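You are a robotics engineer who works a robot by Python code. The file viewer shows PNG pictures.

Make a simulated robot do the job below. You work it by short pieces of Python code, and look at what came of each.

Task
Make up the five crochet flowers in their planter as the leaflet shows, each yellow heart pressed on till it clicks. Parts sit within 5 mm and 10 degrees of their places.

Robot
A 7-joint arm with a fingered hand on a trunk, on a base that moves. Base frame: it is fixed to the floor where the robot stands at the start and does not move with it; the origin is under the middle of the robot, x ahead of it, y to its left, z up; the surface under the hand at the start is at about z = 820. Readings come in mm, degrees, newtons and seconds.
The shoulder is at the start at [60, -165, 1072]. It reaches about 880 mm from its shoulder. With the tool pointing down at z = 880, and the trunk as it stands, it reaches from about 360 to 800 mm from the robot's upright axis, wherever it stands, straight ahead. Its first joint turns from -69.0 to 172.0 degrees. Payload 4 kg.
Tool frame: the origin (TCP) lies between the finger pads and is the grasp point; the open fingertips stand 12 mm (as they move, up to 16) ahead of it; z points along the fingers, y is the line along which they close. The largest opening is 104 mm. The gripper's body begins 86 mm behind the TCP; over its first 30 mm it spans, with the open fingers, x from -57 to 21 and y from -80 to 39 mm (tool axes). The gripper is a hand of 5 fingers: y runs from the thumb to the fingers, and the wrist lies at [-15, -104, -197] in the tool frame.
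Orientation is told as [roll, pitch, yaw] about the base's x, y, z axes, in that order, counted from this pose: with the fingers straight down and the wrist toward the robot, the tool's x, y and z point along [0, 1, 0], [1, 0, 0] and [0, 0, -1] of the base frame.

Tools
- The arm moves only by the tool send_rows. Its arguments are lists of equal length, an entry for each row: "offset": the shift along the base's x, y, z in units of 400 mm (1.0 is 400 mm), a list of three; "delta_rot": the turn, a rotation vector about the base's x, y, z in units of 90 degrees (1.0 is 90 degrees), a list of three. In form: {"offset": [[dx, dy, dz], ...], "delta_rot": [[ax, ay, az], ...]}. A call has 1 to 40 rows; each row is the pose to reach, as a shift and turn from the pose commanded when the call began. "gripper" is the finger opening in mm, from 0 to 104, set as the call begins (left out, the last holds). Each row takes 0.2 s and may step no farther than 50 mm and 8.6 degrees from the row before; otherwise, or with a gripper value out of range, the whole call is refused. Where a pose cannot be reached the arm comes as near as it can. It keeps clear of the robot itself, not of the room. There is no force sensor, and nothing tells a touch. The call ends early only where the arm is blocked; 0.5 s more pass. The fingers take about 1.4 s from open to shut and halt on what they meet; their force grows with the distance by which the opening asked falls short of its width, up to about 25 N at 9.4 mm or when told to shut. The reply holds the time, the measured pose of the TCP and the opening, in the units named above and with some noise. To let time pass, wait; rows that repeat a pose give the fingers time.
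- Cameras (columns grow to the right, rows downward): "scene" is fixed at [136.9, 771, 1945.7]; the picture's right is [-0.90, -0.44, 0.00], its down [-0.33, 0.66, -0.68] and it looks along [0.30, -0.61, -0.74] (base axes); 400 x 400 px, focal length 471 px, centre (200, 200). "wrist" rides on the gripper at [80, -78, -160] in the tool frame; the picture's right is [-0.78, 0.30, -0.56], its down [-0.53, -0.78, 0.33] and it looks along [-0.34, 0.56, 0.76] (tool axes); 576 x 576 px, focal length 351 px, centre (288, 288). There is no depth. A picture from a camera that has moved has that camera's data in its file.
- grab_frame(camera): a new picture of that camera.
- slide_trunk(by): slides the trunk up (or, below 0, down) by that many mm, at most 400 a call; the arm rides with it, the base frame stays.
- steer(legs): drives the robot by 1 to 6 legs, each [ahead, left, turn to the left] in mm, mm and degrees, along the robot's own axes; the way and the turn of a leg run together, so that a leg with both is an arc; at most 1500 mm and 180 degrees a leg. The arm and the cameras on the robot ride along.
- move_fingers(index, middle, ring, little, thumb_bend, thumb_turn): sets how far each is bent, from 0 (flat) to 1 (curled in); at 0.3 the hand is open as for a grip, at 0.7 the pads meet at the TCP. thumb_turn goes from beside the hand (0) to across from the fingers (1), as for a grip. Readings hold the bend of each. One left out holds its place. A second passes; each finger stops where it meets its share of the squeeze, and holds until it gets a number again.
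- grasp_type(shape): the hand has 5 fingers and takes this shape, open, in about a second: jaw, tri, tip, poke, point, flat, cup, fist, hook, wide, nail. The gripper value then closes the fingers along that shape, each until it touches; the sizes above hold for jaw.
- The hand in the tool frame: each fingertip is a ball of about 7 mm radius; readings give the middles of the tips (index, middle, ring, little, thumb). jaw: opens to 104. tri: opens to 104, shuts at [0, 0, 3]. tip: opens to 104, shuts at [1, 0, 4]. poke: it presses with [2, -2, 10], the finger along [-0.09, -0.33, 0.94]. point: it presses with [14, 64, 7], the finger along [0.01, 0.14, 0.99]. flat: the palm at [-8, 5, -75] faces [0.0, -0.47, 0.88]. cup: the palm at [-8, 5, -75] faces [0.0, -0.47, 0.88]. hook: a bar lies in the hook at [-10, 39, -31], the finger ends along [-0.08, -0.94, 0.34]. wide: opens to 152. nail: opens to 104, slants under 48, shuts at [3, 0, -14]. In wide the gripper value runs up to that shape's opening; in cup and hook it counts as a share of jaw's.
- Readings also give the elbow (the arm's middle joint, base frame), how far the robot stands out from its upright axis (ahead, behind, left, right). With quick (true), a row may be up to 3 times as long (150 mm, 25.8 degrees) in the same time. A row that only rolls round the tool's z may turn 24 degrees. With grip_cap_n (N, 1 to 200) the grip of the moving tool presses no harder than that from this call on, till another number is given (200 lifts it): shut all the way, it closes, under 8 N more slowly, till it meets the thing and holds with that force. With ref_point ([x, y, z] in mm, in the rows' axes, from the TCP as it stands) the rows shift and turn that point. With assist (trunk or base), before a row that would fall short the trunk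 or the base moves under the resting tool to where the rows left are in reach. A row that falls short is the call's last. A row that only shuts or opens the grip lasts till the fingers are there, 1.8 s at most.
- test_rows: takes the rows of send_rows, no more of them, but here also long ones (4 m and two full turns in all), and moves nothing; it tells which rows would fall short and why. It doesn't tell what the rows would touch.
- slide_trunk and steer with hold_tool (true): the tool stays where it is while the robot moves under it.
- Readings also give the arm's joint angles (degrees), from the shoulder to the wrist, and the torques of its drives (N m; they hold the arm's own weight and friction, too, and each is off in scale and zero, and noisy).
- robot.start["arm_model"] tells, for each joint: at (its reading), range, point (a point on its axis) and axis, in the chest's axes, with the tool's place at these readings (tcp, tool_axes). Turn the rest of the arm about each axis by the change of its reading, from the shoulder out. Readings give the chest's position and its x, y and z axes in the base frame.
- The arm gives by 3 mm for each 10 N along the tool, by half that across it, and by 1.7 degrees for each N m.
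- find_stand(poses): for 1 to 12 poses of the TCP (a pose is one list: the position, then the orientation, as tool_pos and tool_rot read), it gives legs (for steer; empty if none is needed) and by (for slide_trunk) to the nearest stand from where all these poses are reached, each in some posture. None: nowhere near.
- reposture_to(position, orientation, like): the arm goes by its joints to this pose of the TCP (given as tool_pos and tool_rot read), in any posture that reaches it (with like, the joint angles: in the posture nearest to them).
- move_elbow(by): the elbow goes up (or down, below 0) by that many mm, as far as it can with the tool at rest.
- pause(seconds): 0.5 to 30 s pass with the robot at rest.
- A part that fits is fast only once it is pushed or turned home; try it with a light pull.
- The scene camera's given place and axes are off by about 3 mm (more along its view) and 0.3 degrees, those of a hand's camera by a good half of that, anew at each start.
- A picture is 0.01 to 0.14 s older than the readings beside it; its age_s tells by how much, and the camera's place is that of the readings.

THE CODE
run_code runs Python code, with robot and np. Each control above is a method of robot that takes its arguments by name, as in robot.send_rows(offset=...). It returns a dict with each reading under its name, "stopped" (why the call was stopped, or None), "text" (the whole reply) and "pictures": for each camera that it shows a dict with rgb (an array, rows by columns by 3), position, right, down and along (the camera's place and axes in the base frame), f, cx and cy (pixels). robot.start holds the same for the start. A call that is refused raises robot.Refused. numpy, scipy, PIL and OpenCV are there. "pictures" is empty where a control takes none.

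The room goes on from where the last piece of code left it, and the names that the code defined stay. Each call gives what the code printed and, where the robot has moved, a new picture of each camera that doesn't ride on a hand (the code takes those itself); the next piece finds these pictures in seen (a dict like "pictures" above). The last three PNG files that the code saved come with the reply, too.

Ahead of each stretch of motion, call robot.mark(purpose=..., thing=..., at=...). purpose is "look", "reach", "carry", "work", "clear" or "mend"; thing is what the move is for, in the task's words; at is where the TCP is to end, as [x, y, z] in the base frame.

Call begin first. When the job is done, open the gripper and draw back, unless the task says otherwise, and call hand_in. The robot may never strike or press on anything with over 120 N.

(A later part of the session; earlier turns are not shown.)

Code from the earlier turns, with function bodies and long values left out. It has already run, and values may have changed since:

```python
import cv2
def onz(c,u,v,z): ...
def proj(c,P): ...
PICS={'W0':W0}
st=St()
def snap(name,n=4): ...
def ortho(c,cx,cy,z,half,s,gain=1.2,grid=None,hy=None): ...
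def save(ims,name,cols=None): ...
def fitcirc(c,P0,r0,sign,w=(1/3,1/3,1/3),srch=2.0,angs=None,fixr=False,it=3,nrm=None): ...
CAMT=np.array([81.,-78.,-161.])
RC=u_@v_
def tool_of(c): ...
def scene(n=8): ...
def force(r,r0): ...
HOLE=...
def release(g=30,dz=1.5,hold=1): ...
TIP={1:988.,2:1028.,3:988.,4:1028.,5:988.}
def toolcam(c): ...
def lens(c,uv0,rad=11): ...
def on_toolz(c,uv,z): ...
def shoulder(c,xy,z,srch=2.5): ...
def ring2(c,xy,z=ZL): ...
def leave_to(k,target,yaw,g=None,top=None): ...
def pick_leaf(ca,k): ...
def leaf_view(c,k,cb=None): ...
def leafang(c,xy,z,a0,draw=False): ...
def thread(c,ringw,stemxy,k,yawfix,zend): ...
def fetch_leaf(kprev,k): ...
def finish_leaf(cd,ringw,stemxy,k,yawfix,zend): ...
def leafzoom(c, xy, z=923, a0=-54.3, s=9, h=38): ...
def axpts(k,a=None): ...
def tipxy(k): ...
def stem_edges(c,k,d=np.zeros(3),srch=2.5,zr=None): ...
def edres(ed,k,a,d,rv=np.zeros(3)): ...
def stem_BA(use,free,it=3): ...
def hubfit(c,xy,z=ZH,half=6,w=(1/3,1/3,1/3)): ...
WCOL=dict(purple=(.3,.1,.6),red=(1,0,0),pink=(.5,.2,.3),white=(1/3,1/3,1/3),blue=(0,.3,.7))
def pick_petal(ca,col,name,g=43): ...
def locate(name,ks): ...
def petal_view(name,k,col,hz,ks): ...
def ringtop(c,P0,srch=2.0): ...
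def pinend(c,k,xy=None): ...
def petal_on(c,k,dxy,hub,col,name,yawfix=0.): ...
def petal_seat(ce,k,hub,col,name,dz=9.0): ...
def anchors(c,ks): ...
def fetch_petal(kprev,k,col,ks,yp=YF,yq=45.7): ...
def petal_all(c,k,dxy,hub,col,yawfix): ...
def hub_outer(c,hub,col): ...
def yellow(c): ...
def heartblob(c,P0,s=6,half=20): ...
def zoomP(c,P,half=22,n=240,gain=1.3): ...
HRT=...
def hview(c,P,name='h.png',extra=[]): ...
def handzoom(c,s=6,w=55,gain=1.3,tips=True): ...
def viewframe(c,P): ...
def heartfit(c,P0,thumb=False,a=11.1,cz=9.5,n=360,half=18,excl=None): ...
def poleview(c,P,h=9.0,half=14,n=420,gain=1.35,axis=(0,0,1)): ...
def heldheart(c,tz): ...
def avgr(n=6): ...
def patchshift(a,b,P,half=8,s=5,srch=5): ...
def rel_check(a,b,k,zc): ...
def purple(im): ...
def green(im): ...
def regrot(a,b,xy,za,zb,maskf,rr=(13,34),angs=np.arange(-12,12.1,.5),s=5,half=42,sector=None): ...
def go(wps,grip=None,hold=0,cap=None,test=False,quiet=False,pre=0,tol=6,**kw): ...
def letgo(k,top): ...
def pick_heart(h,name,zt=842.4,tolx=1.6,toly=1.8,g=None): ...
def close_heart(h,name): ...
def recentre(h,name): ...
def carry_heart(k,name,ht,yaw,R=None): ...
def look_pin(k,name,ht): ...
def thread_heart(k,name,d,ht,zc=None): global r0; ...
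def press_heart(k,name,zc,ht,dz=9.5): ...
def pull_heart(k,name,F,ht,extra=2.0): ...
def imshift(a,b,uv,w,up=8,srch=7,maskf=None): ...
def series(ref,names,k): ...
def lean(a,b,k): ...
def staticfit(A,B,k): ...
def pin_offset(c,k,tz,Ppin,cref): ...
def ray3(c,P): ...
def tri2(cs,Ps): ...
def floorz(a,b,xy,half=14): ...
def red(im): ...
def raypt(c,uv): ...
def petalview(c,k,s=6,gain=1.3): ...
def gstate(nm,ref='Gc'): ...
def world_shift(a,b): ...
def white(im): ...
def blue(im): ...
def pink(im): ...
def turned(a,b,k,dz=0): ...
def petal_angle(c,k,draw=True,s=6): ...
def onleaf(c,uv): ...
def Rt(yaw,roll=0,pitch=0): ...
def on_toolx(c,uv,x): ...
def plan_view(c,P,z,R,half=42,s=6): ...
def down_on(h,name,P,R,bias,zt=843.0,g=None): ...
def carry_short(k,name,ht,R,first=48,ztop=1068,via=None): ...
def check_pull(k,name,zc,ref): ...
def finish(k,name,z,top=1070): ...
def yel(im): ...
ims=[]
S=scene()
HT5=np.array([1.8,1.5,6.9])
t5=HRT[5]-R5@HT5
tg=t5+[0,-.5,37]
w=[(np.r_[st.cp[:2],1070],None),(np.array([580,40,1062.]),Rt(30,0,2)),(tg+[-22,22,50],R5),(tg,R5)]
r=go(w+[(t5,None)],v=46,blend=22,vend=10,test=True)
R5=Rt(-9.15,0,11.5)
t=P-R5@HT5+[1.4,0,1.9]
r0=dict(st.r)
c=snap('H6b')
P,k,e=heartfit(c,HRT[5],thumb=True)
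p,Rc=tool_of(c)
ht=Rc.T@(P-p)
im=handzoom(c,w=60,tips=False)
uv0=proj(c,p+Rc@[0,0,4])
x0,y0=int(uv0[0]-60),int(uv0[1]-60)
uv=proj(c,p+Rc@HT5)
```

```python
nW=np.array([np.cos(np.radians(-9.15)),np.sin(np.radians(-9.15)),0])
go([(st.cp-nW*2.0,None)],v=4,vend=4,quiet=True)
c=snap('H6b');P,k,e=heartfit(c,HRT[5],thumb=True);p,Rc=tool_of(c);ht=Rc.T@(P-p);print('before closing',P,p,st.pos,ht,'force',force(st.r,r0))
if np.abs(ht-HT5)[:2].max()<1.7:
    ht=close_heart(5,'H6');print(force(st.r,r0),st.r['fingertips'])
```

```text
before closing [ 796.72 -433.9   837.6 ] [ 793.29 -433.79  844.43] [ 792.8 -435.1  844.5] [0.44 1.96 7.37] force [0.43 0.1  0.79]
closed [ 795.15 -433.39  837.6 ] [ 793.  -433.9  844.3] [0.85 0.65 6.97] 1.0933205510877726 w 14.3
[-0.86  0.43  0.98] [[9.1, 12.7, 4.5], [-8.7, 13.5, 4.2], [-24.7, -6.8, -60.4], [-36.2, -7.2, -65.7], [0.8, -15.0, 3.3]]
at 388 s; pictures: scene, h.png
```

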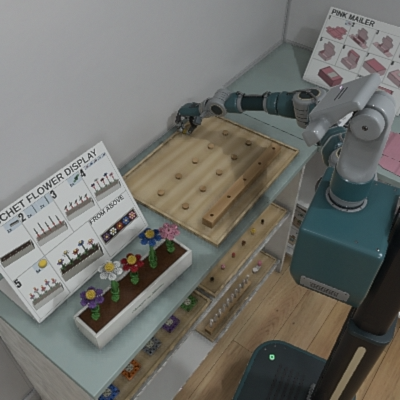

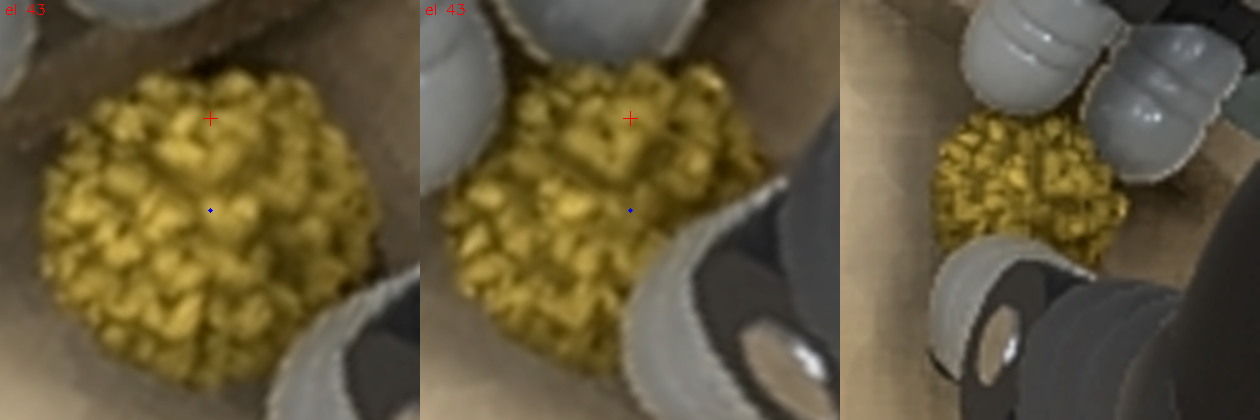

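```python
ht=np.array([1.6,1.4,7.0]);R=Rt(5,0,11.5);Pt=np.r_[HOLE[5],TIP[5]+24]-R@ht+[1,-.3,2]
robot.mark(purpose='carry',thing='yellow heart',at=(np.r_[HOLE[5],988.5]-R@ht).tolist())
w=[(st.cp+[-2,0,40],None),(np.array([590,-50,1015.]),Rt(2,0,11.5)),(Pt+[-2,-20,1],R),(Pt,R)]
r=go(w+[(Pt-[0,0,35],None)],v=42,blend=22,vend=7,test=True)
if 'every row is in reach' in r['text']:
    go(w,v=42,blend=22,vend=7)
    P,Pp=look_pin(5,'H6',ht)
```

```text
20 every row is in reach
fingertips at the last pose, as now bent (base frame): [[568.0, 111.0, 983.0], [570.0, 93.0, 983.0], [539.0, 74.0, 1042.0], [538.0, 63.0, 1048.0], [541.0, 101.0, 978.0]]
t 393.2 pos [555.0, 101.6, 1019.3] rot [0.1, -11.6, 4.6] w 14.2 stopped None 
  q [84.5, 26.8, -84.3, 132.9, 39.7, -102.1, 93.0] elbow [478.4, -234.3, 1157.5] chest [110.6, 63.6, 1190.2] 
  tips [[9.7, 11.9, 3.4], [-9.4, 13.2, 3.7], [-25.3, -5.2, -62.2], [-36.9, -7.6, -67.3], [-0.2, -13.4, 3.4]] 
  tq [13.76, 0.39, 5.88, 0.67, -0.99, -0.04, 0.03]
heart [ 557.06  104.62 1013.98] [2.85 0.12 6.66] 0.9414965533897321 pin [559.25 102.27 985.7 ] 0.10353660488495686 pin-heart [ 2.19 -2.36] tool [ 555.85  101.64 1020.47] [ 555.   101.6 1019.3] [ 556.48  100.86 1020.58]
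  ring 4 [ 0.1  -0.74] 0.05  pin 4 [-0.07 -0.15] 0.14 44
  ring 5 [-0.97 -0.78] 0.22  pin 5 [ 1.79 -0.4 ] 0.1 38
at 393 s; pictures: scene, h.png
```

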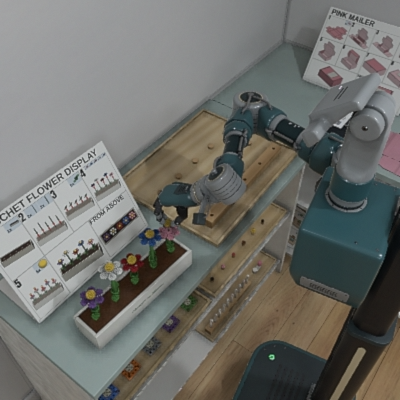

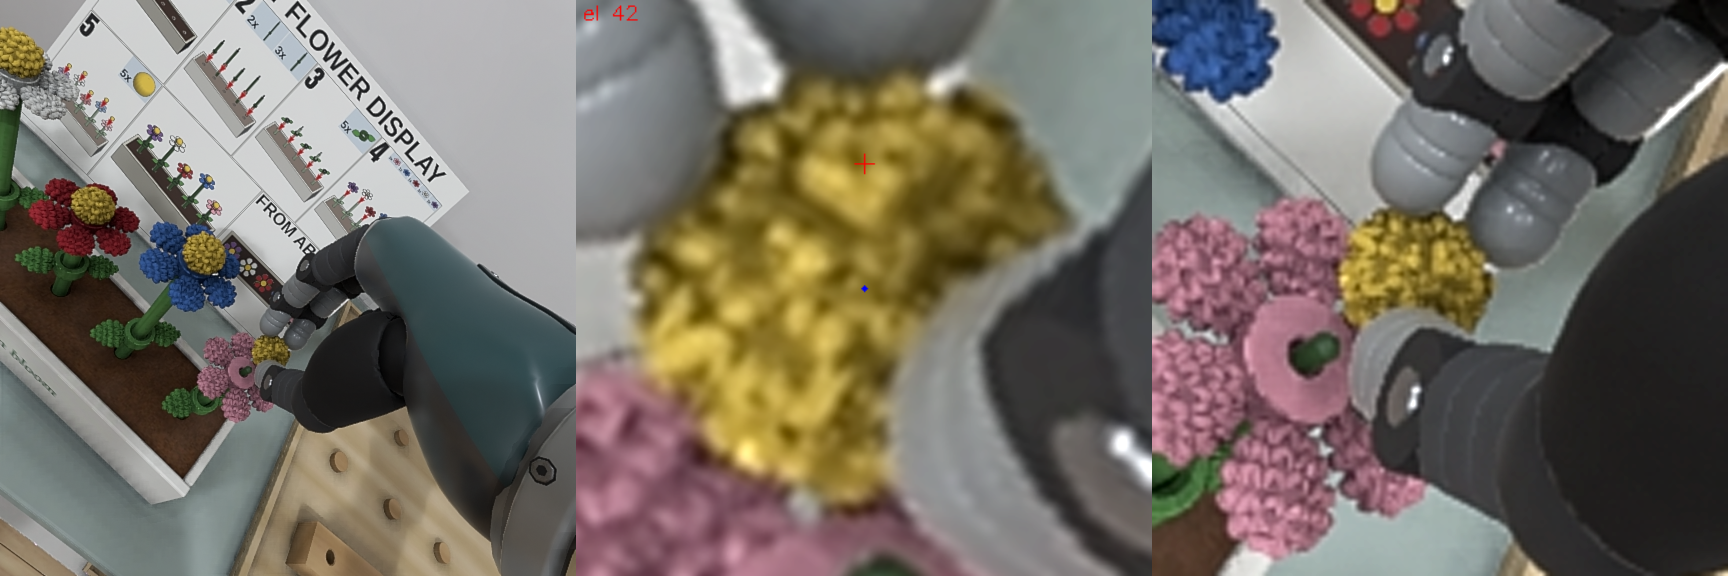

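```python
DONE={1,2,3,4};Pp5=Pp
go([(st.cp+[1.1,-1.7,-12.0],None)],v=7,vend=5,quiet=True)
c=snap('H6q');P,h2,sc,e=heldheart(c,7.5);print('heart',P,h2,tool_of(c)[0],st.pos,st.cp,st.r['width']);anchors(c,[3,4])
for nm in ['H6d','H6q']:
    cc=PICS[nm];v=np.r_[HOLE[5],0]-cc['position'];a0=np.degrees(np.arctan2(-v[1],-v[0]))
    print(nm,'hub',fitcirc(cc,np.r_[HOLE[5],979.],10.4,-1,w=WCOL['pink'] if 'pink' in WCOL else WCOL[5],srch=2.2,angs=a0+np.r_[-100:40:7],fixr=True,it=4))
im=ortho(c,HOLE[5][0],HOLE[5][1],979,25,10,1.2,grid=5);im0=ortho(PICS['H6d'],HOLE[5][0],HOLE[5][1],979,25,10,1.2,grid=5)
for I in (im,im0): cv2.circle(I,(250,250),104,(255,255,0),1)
save([im0,im,handzoom(c,w=50,s=5,tips=False)],'h.png')
```

```text
heart [ 560.84  101.71 1000.11] [2.69 0.5  7.24] [ 559.15   98.84 1007.1 ] [ 557.2  100.3 1007.2] [ 557.58   99.16 1008.58] 14.2
  ring 3 [ 1.17 -0.72] 0.07  pin 3 [0.74 0.79] 0.37 44
  ring 4 [ 0.73 -1.  ] 0.06  pin 4 [-0.13  1.63] 0.18 46
H6d hub (array([559.8 , 102.59, 979.  ]), 10.4, np.float64(0.13916962833324428))
H6q hub (array([560.54, 102.57, 979.  ]), 10.4, np.float64(0.07554812437019054))
at 394 s; pictures: scene, h.png
```

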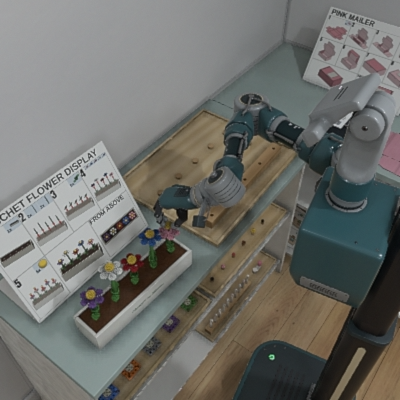

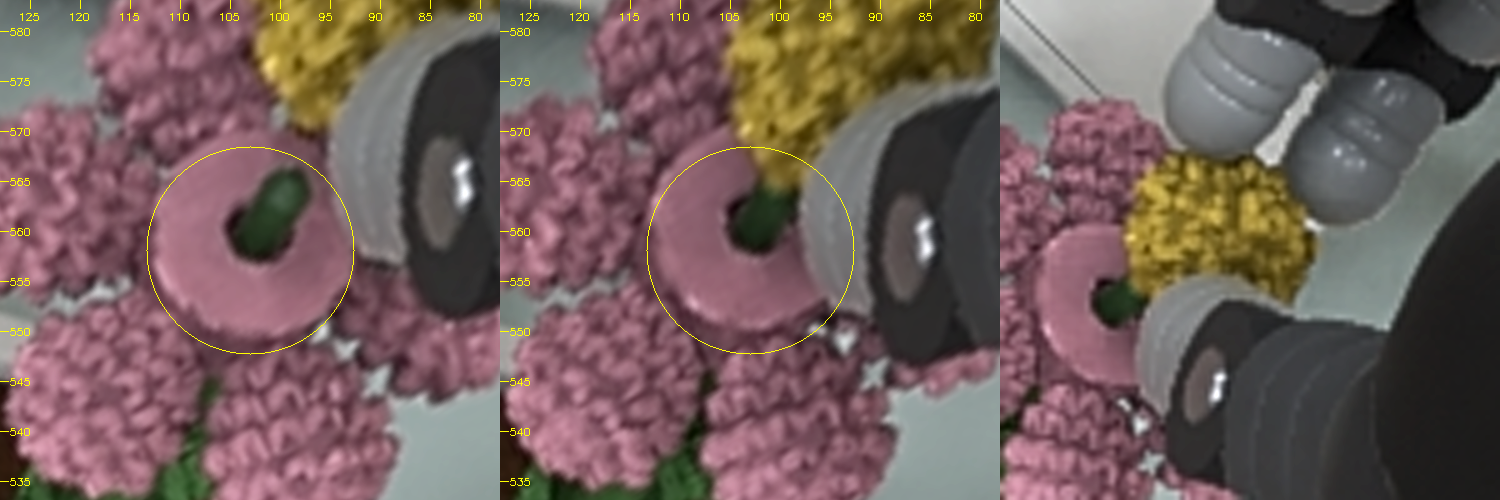

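```python
r0=dict(st.r);zc=996.9;ht=np.array([2.7,.5,7.5])
t=np.r_[st.cp[:2]+[-.9,.6],zc+4]
go([(t+[0,0,6.5],None),(t,None)],v=3,vend=3,blend=1,quiet=True)
F=force(st.r,r0);c=snap('H6e');h2=heldheart(c,7.5)[1];print('on pin',F,h2,tool_of(c)[0],st.r['width'])
save([handzoom(PICS['H6q'],w=60,s=6,tips=False),handzoom(c,w=60,s=6,tips=False)],'h.png')
if F[2]<2.0 and np.linalg.norm(h2-[2.69,.5,7.24])<1.5:
    F=press_heart(5,'H6',zc,ht,dz=8.0)
    check_pull(5,'H6',zc,'H6e')
```

```text
on pin [ 0.2   0.23 -0.02] [2.53 0.28 7.19] [555.99 100.33 997.15] 14.2
pressed: force [ 0.68 -0.07 13.1 ] in hand [1.54 2.13 7.57] heart [560.19 101.52 985.96] tool [556.66  99.63 992.9 ] [556.68  99.76 988.9 ] w 15.7
  ring 4 [ 0.46 -0.67] 0.05  pin 4 [ 1.65 -0.1 ] 0.15 51
pull force [ 1.5   0.51 -1.31] [555.38 100.51 998.96] 13.3
px per mm of height [ 1.03 -0.68]
H6e heart-petals: height 2.5 side 0.16 {'heart': ([-1.8, 2.6], 0.72), 'petA': ([-4.5, 4.4], 0.73), 'petB': ([-4.5, 4.2], 0.53), 'petC': ([-4.4, 3.5], 0.85)}
H6h heart-petals: height -0.8 side 0.28 {'heart': ([-3.5, 1.9], 0.68), 'petA': ([-3.1, 0.5], 0.74), 'petB': ([-1.1, 1.4], 0.62), 'petC': ([-4.5, 0.8], 0.82)}
H6e -> H6h 6 hand moved [-0.6 -0.5 -0.3] {'pet': [1.3, 0.0], 'pet2': [2.2, -0.8], 'leaf': [1.7, 0.1]}
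turn H6e H6h petals (0.753, np.float64(-3.5)) leaf (0.804, np.float64(-3.5))
at 397 s; pictures: scene, h.png
```

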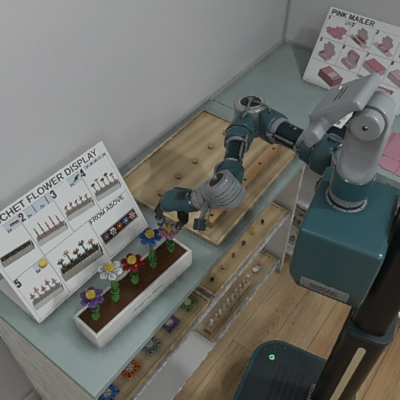

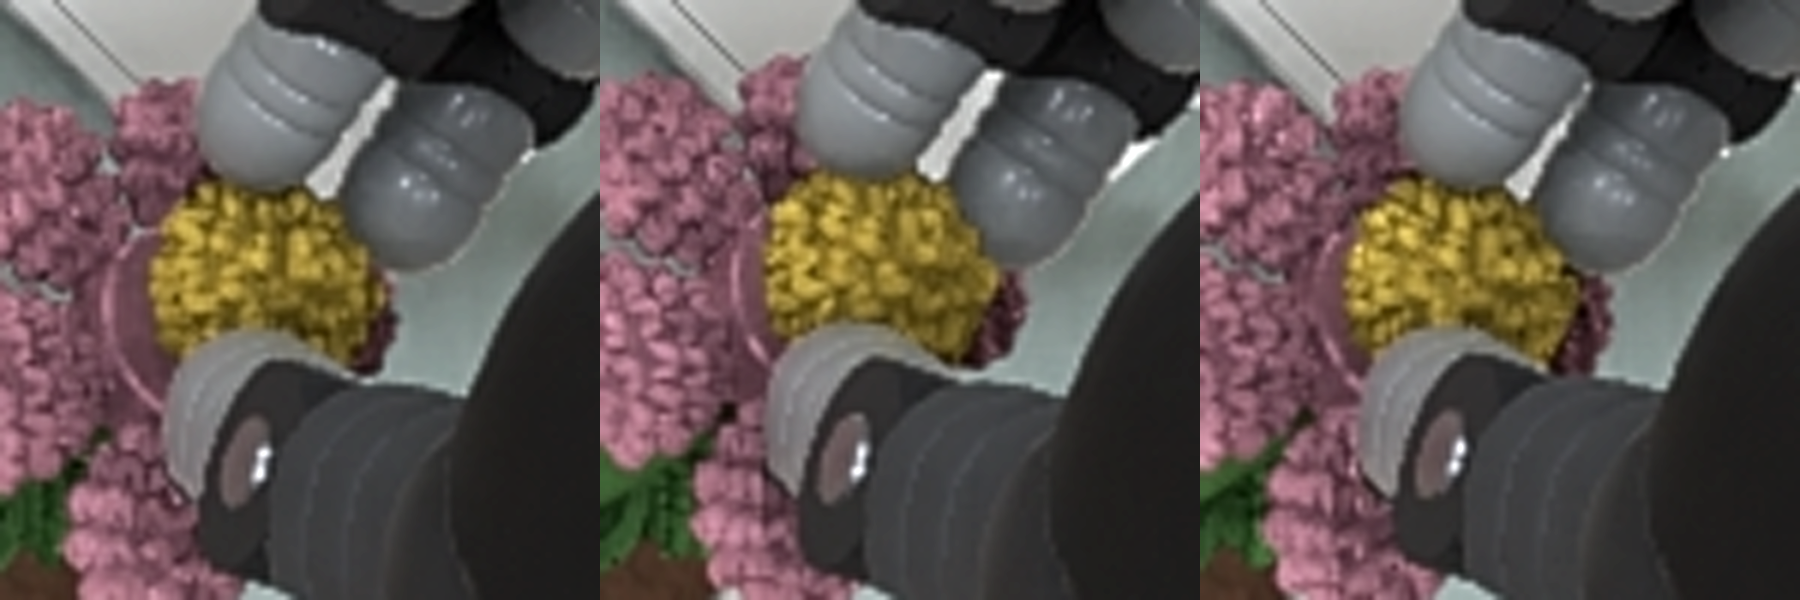

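```python
robot.mark(purpose='clear',thing='yellow heart',at=[520,70,1110])
held=np.array([2.5,.5,7.5]);Pc=st.cp+st.cR@held;R=Rt(7.5,0,11.5);t=Pc-R@held;t[2]=995.3
go([(t,R)],v=3,vend=3,quiet=True)
release(31,dz=.5,hold=2)
c=snap('H6i');lean('H6e','H6i',5);turned('H6e','H6i',5);series('H6f',['H6i'],5);print(st.r['width'])
save([c['rgb'],handzoom(c,w=72,s=4,tips=False)],'h.png')
```

```text
H6e -> H6i 2 hand moved [-0.1 -0.3 -3.3] {'pet': [-1.1, -0.4], 'pet2': [-1.1, 0.2], 'leaf': [-1.3, -0.3]}
turn H6e H6i petals (0.614, np.float64(1.0)) leaf (0.802, np.float64(0.5))
px per mm of height [ 1.03 -0.68]
H6i heart-petals: height -0.4 side 0.25 {'heart': ([-2.5, 2.8], 0.74), 'petA': ([-2.4, 2.0], 0.72), 'petB': ([-1.4, 2.1], 0.49), 'petC': ([-3.2, 2.1], 0.79)}
31.3
at 400 s; pictures: scene, h.png
```

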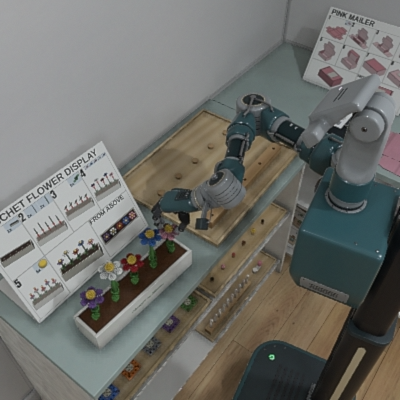

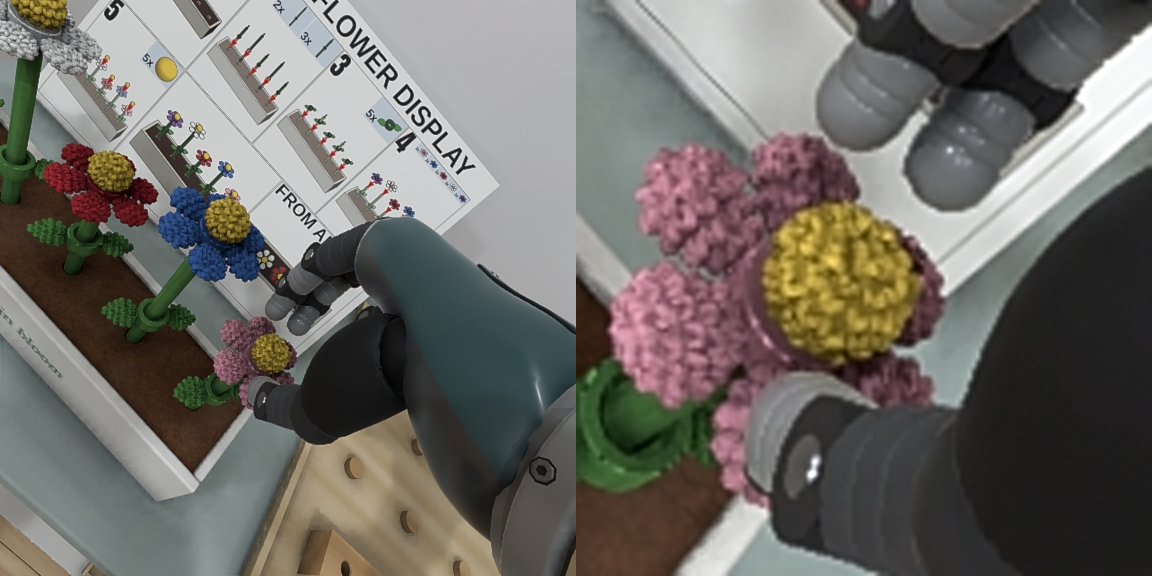

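```python
def fakecam(p,R):
    d=dict(PICS['H6i']);d['position']=p+R@CAMT;A=R@RC;d['right'],d['down'],d['along']=A.T;return d
pe=np.array([535,75,1130.]);Re=Rt(30,0,5)
fc=fakecam(pe,Re);print([proj(fc,np.r_[HOLE[k],z]).round().tolist() for k in HOLE for z in (925,TIP[k])])
w=[(st.cp+[-2,-2,62],None),(pe,Re)]
r=go(w,v=32,blend=18,vend=10,test=True)
robot.mark(purpose='clear',thing='crochet flowers',at=pe.tolist())
go(w,v=32,blend=18,vend=10,grip=44)
c=snap('END',8);S=scene()
save(cv2.resize(c['rgb'],None,fx=2,fy=2,interpolation=cv2.INTER_CUBIC),'h.png')
save(np.clip(cv2.resize(S['rgb'][150:400,20:300],None,fx=4.5,fy=4.5,interpolation=cv2.INTER_CUBIC)*1.3,0,255).astype(np.uint8),'sc.png')
```

```text
[[93.0, 156.0], [105.0, 115.0], [109.0, 205.0], [134.0, 141.0], [127.0, 257.0], [143.0, 227.0], [145.0, 313.0], [181.0, 270.0], [165.0, 373.0], [189.0, 357.0]]
7 every row is in reach
fingertips at the last pose, as now bent (base frame): [[549.0, 94.0, 1127.0], [558.0, 80.0, 1127.0], [536.0, 47.0, 1184.0], [540.0, 36.0, 1191.0], [513.0, 63.0, 1124.0]]
t 401.6 pos [533.4, 75.3, 1130.8] rot [-0.2, -5.1, 30.0] w 41.6 stopped None 
  q [93.6, 38.7, -65.9, 130.8, 72.1, -88.1, 60.2] elbow [444.8, -299.2, 1214.6] chest [111.2, 62.3, 1189.6] 
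  tips [[8.2, 28.9, 4.7], [-7.6, 28.5, 4.3], [-23.7, -7.1, -56.3], [-36.5, -7.8, -61.9], [0.2, -30.4, 2.4]] 
  tq [13.03, 0.23, 6.26, -1.6, -0.79, 0.45, -0.05]
at 402 s; pictures: scene, h.png, sc.png
```

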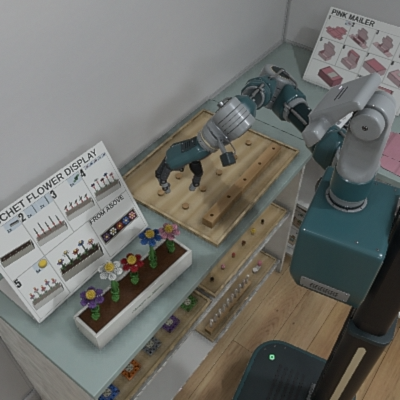

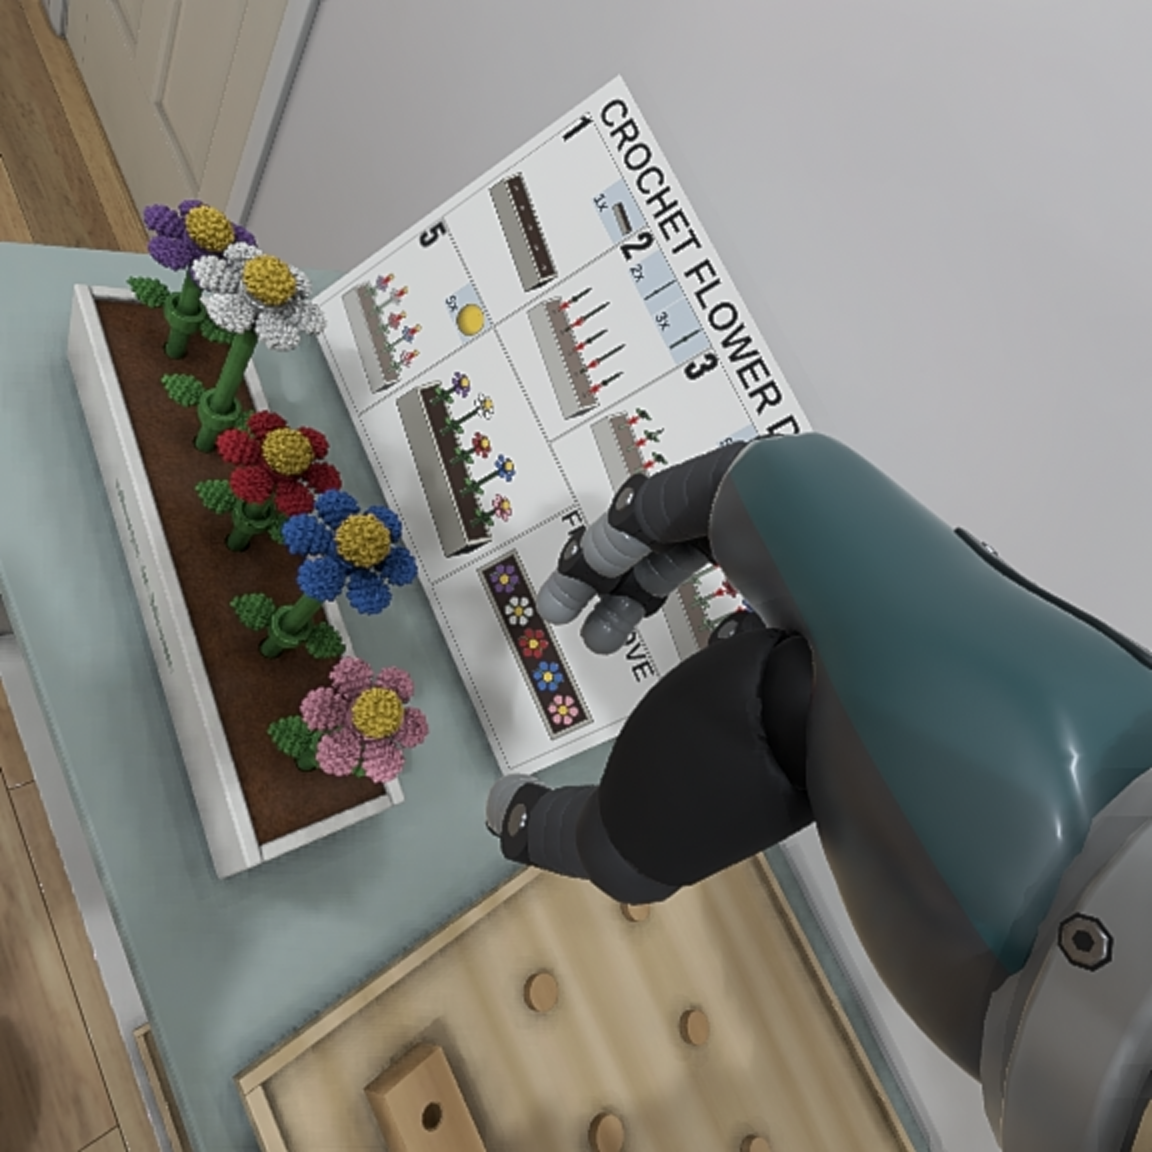

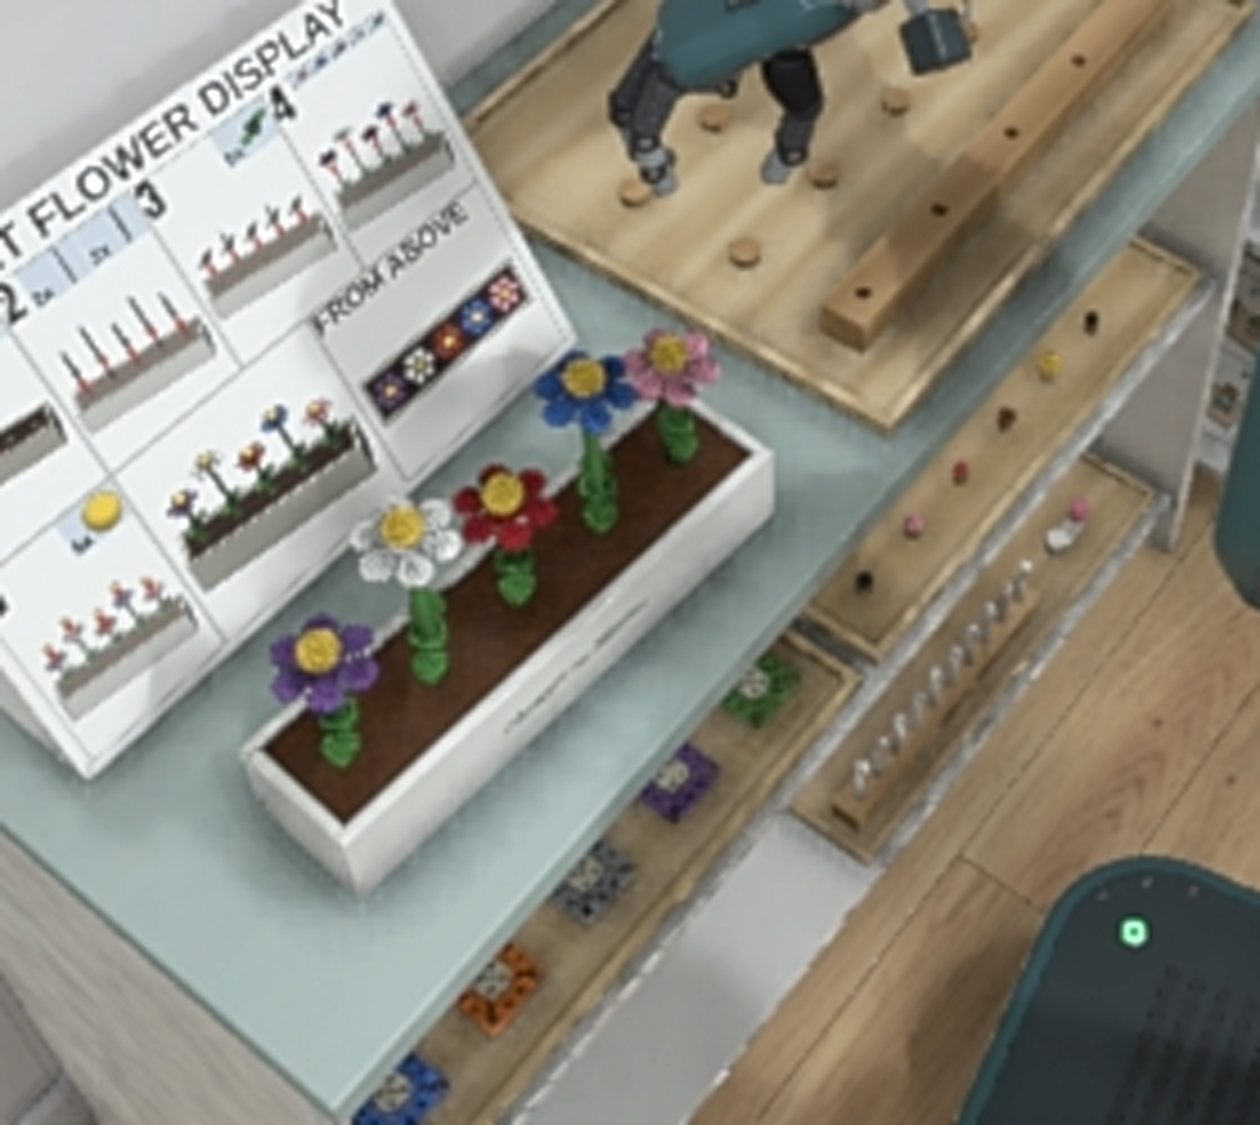

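```python
c=PICS['END']
for k in HOLE:
    P,sc,e=heartfit(c,np.r_[HOLE[k],TIP[k]+.3]);print('heart',k,(P[:2]-HOLE[k]).round(1),round(sc,2),end='  ')
    try: Q,e=ringtop(c,np.r_[HOLE[k],929.]);print('ring',(Q[:2]-HOLE[k]).round(1))
    except Exception: print()
ims=[]
for k in (1,3,4,5):
    v,im=petal_angle(c,k);print('petals',k,v.round(1));ims.append(im)
ims.append(petalview(c,2,gain=1.0));ims.append(petalview(PICS['H4d'],2,gain=1.0));ims.append(petalview(PICS['H3d'],2,gain=1.0))
save(ims,'h.png',4)
save([leafzoom(PICS[n],HOLE[k]) for n,k in [('END',1),('H3i',2),('H6i',3),('END',3),('H6i',4),('END',4),('END',5),('H6i',5)]],'h2.png',2)
```

```text
heart 1 [-1.3  1.8] 0.91  ring [-2.4  1.3]
heart 2 [-1.1  1.7] 0.93  ring [-0.5  2.5]
heart 3 [-1.   2.3] 0.97  ring [-1.1  0.9]
heart 4 [-1.5  1.2] 0.93  ring [-1.5  1.5]
heart 5 [-1.4  1.8] 0.94  ring [-1.2 -0.1]
petals 1 [ 0.1  4.6 -5.1 19.4 10.3  9.2]
petals 3 [ 1.   3.7  1.1 20.7  8.5  9. ]
petals 4 [-0.1  2.6  0.5 20.8  9.   9.9]
petals 5 [ 0.   2.6  1.  20.6  9.5  9.7]
at 402 s; pictures: h.png, h2.png
```

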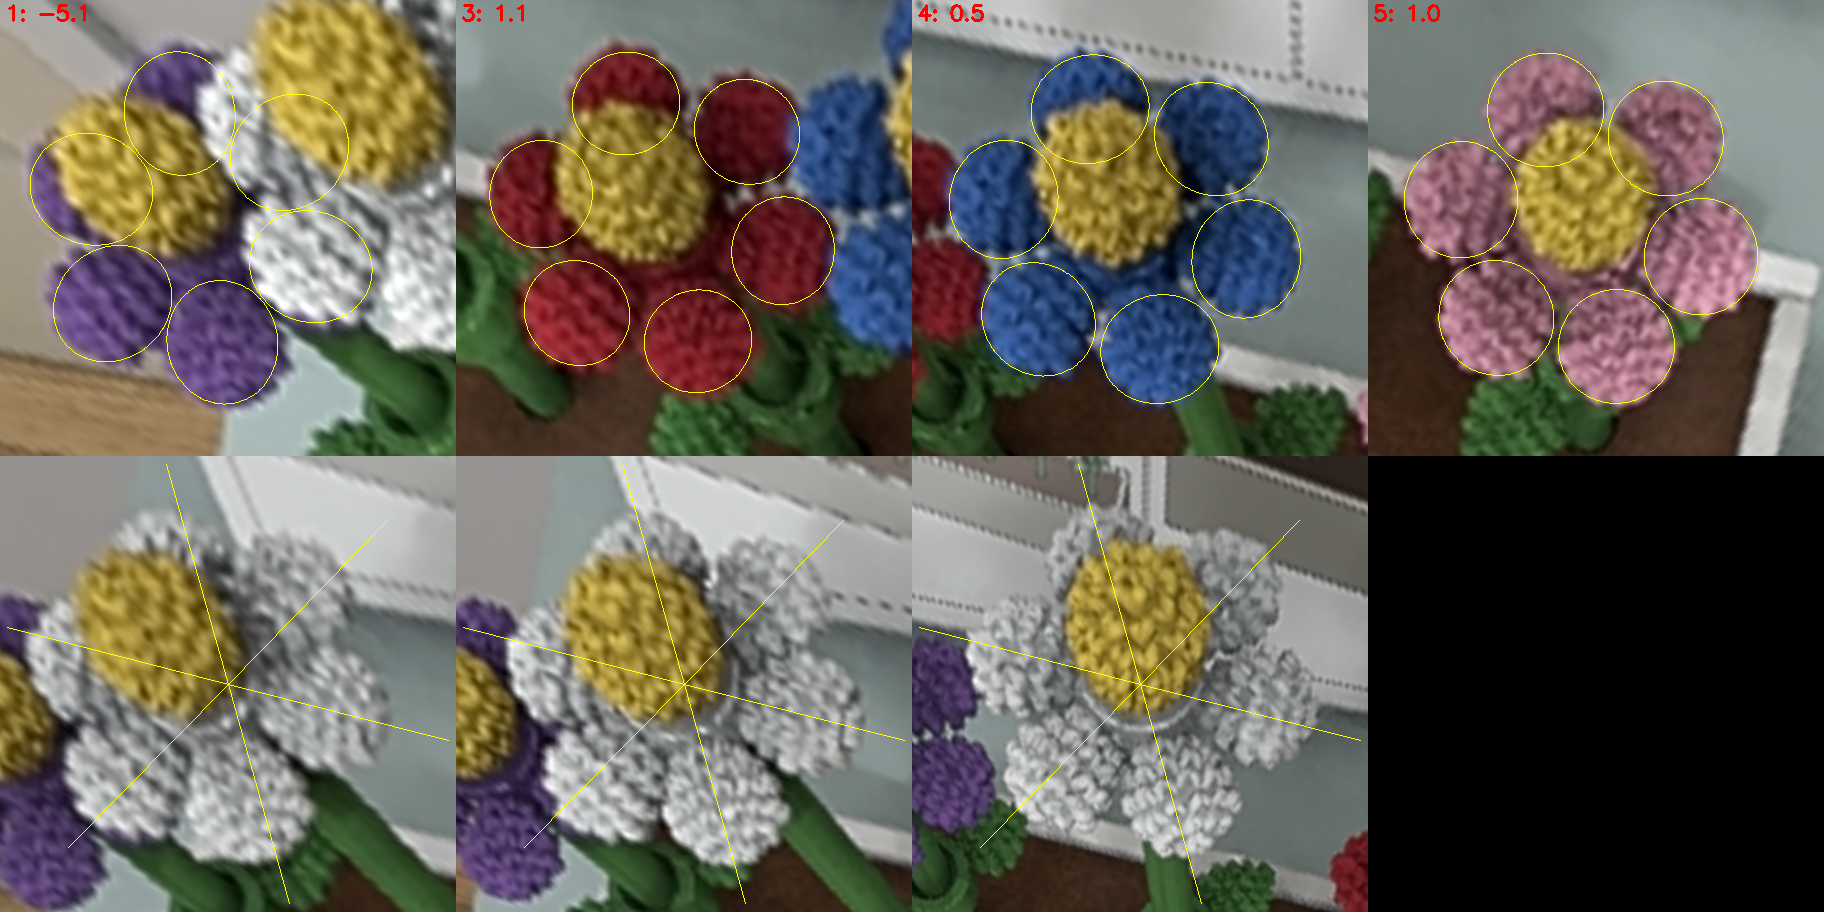

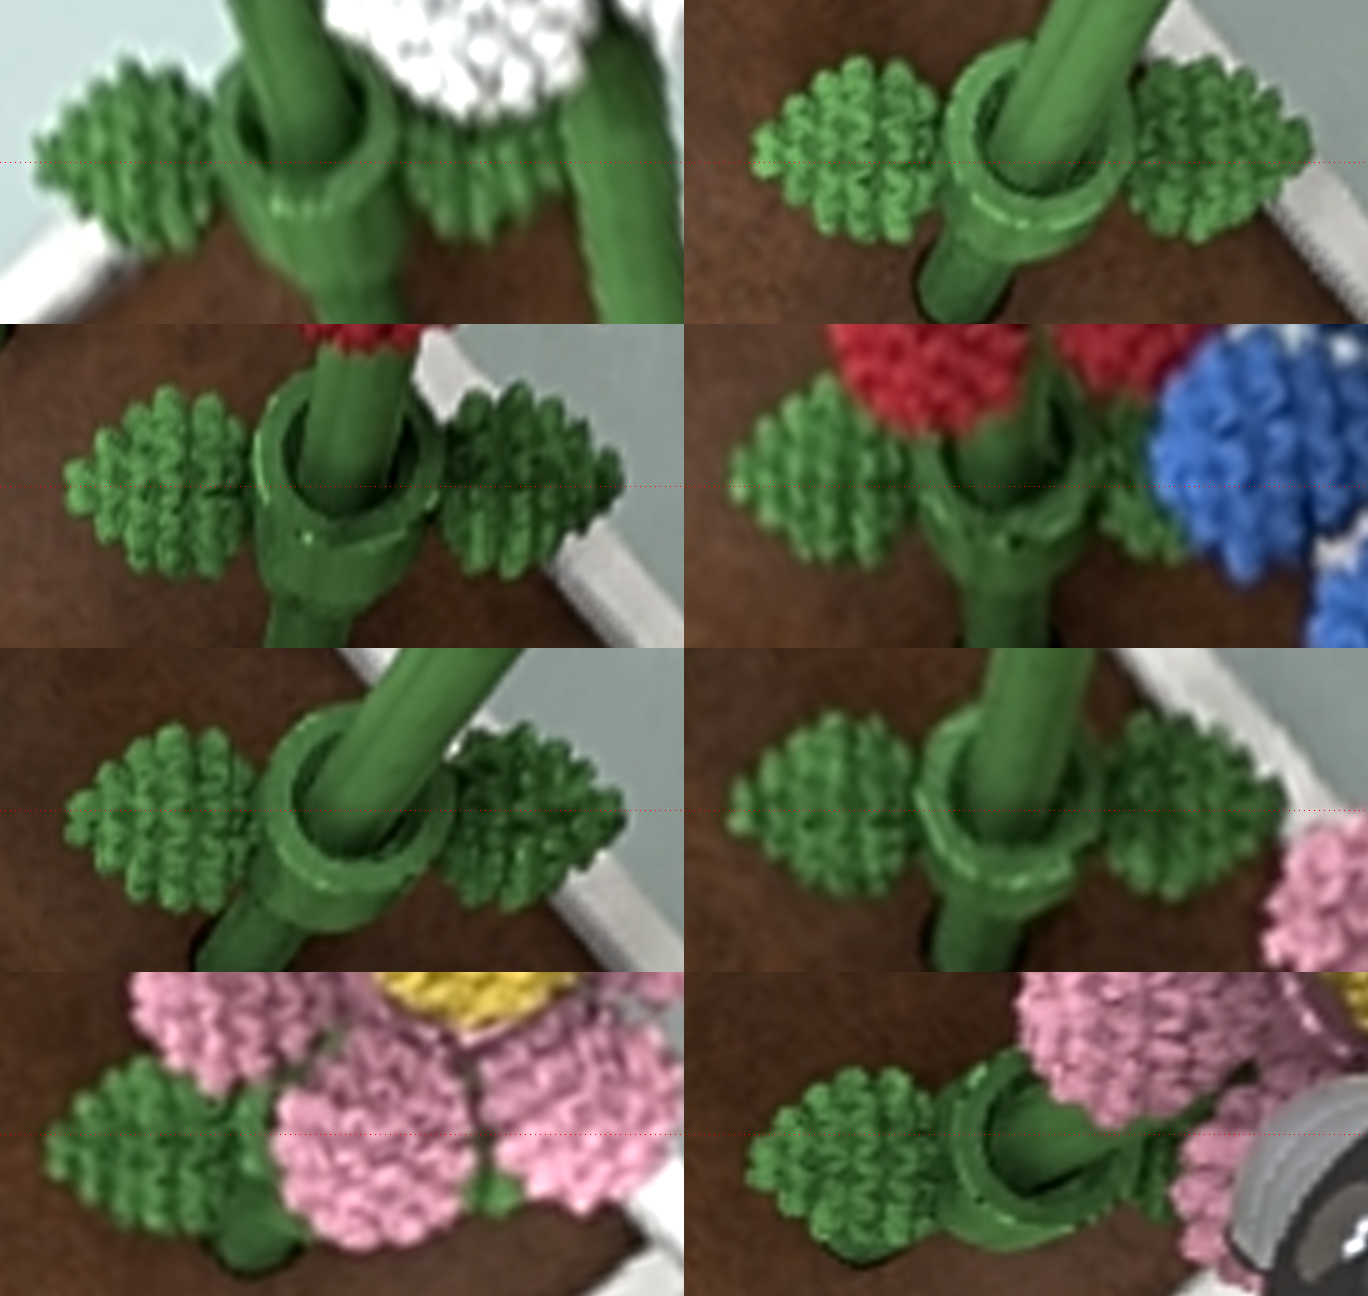

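Request:
hand_in()

```text
Handed in.
```

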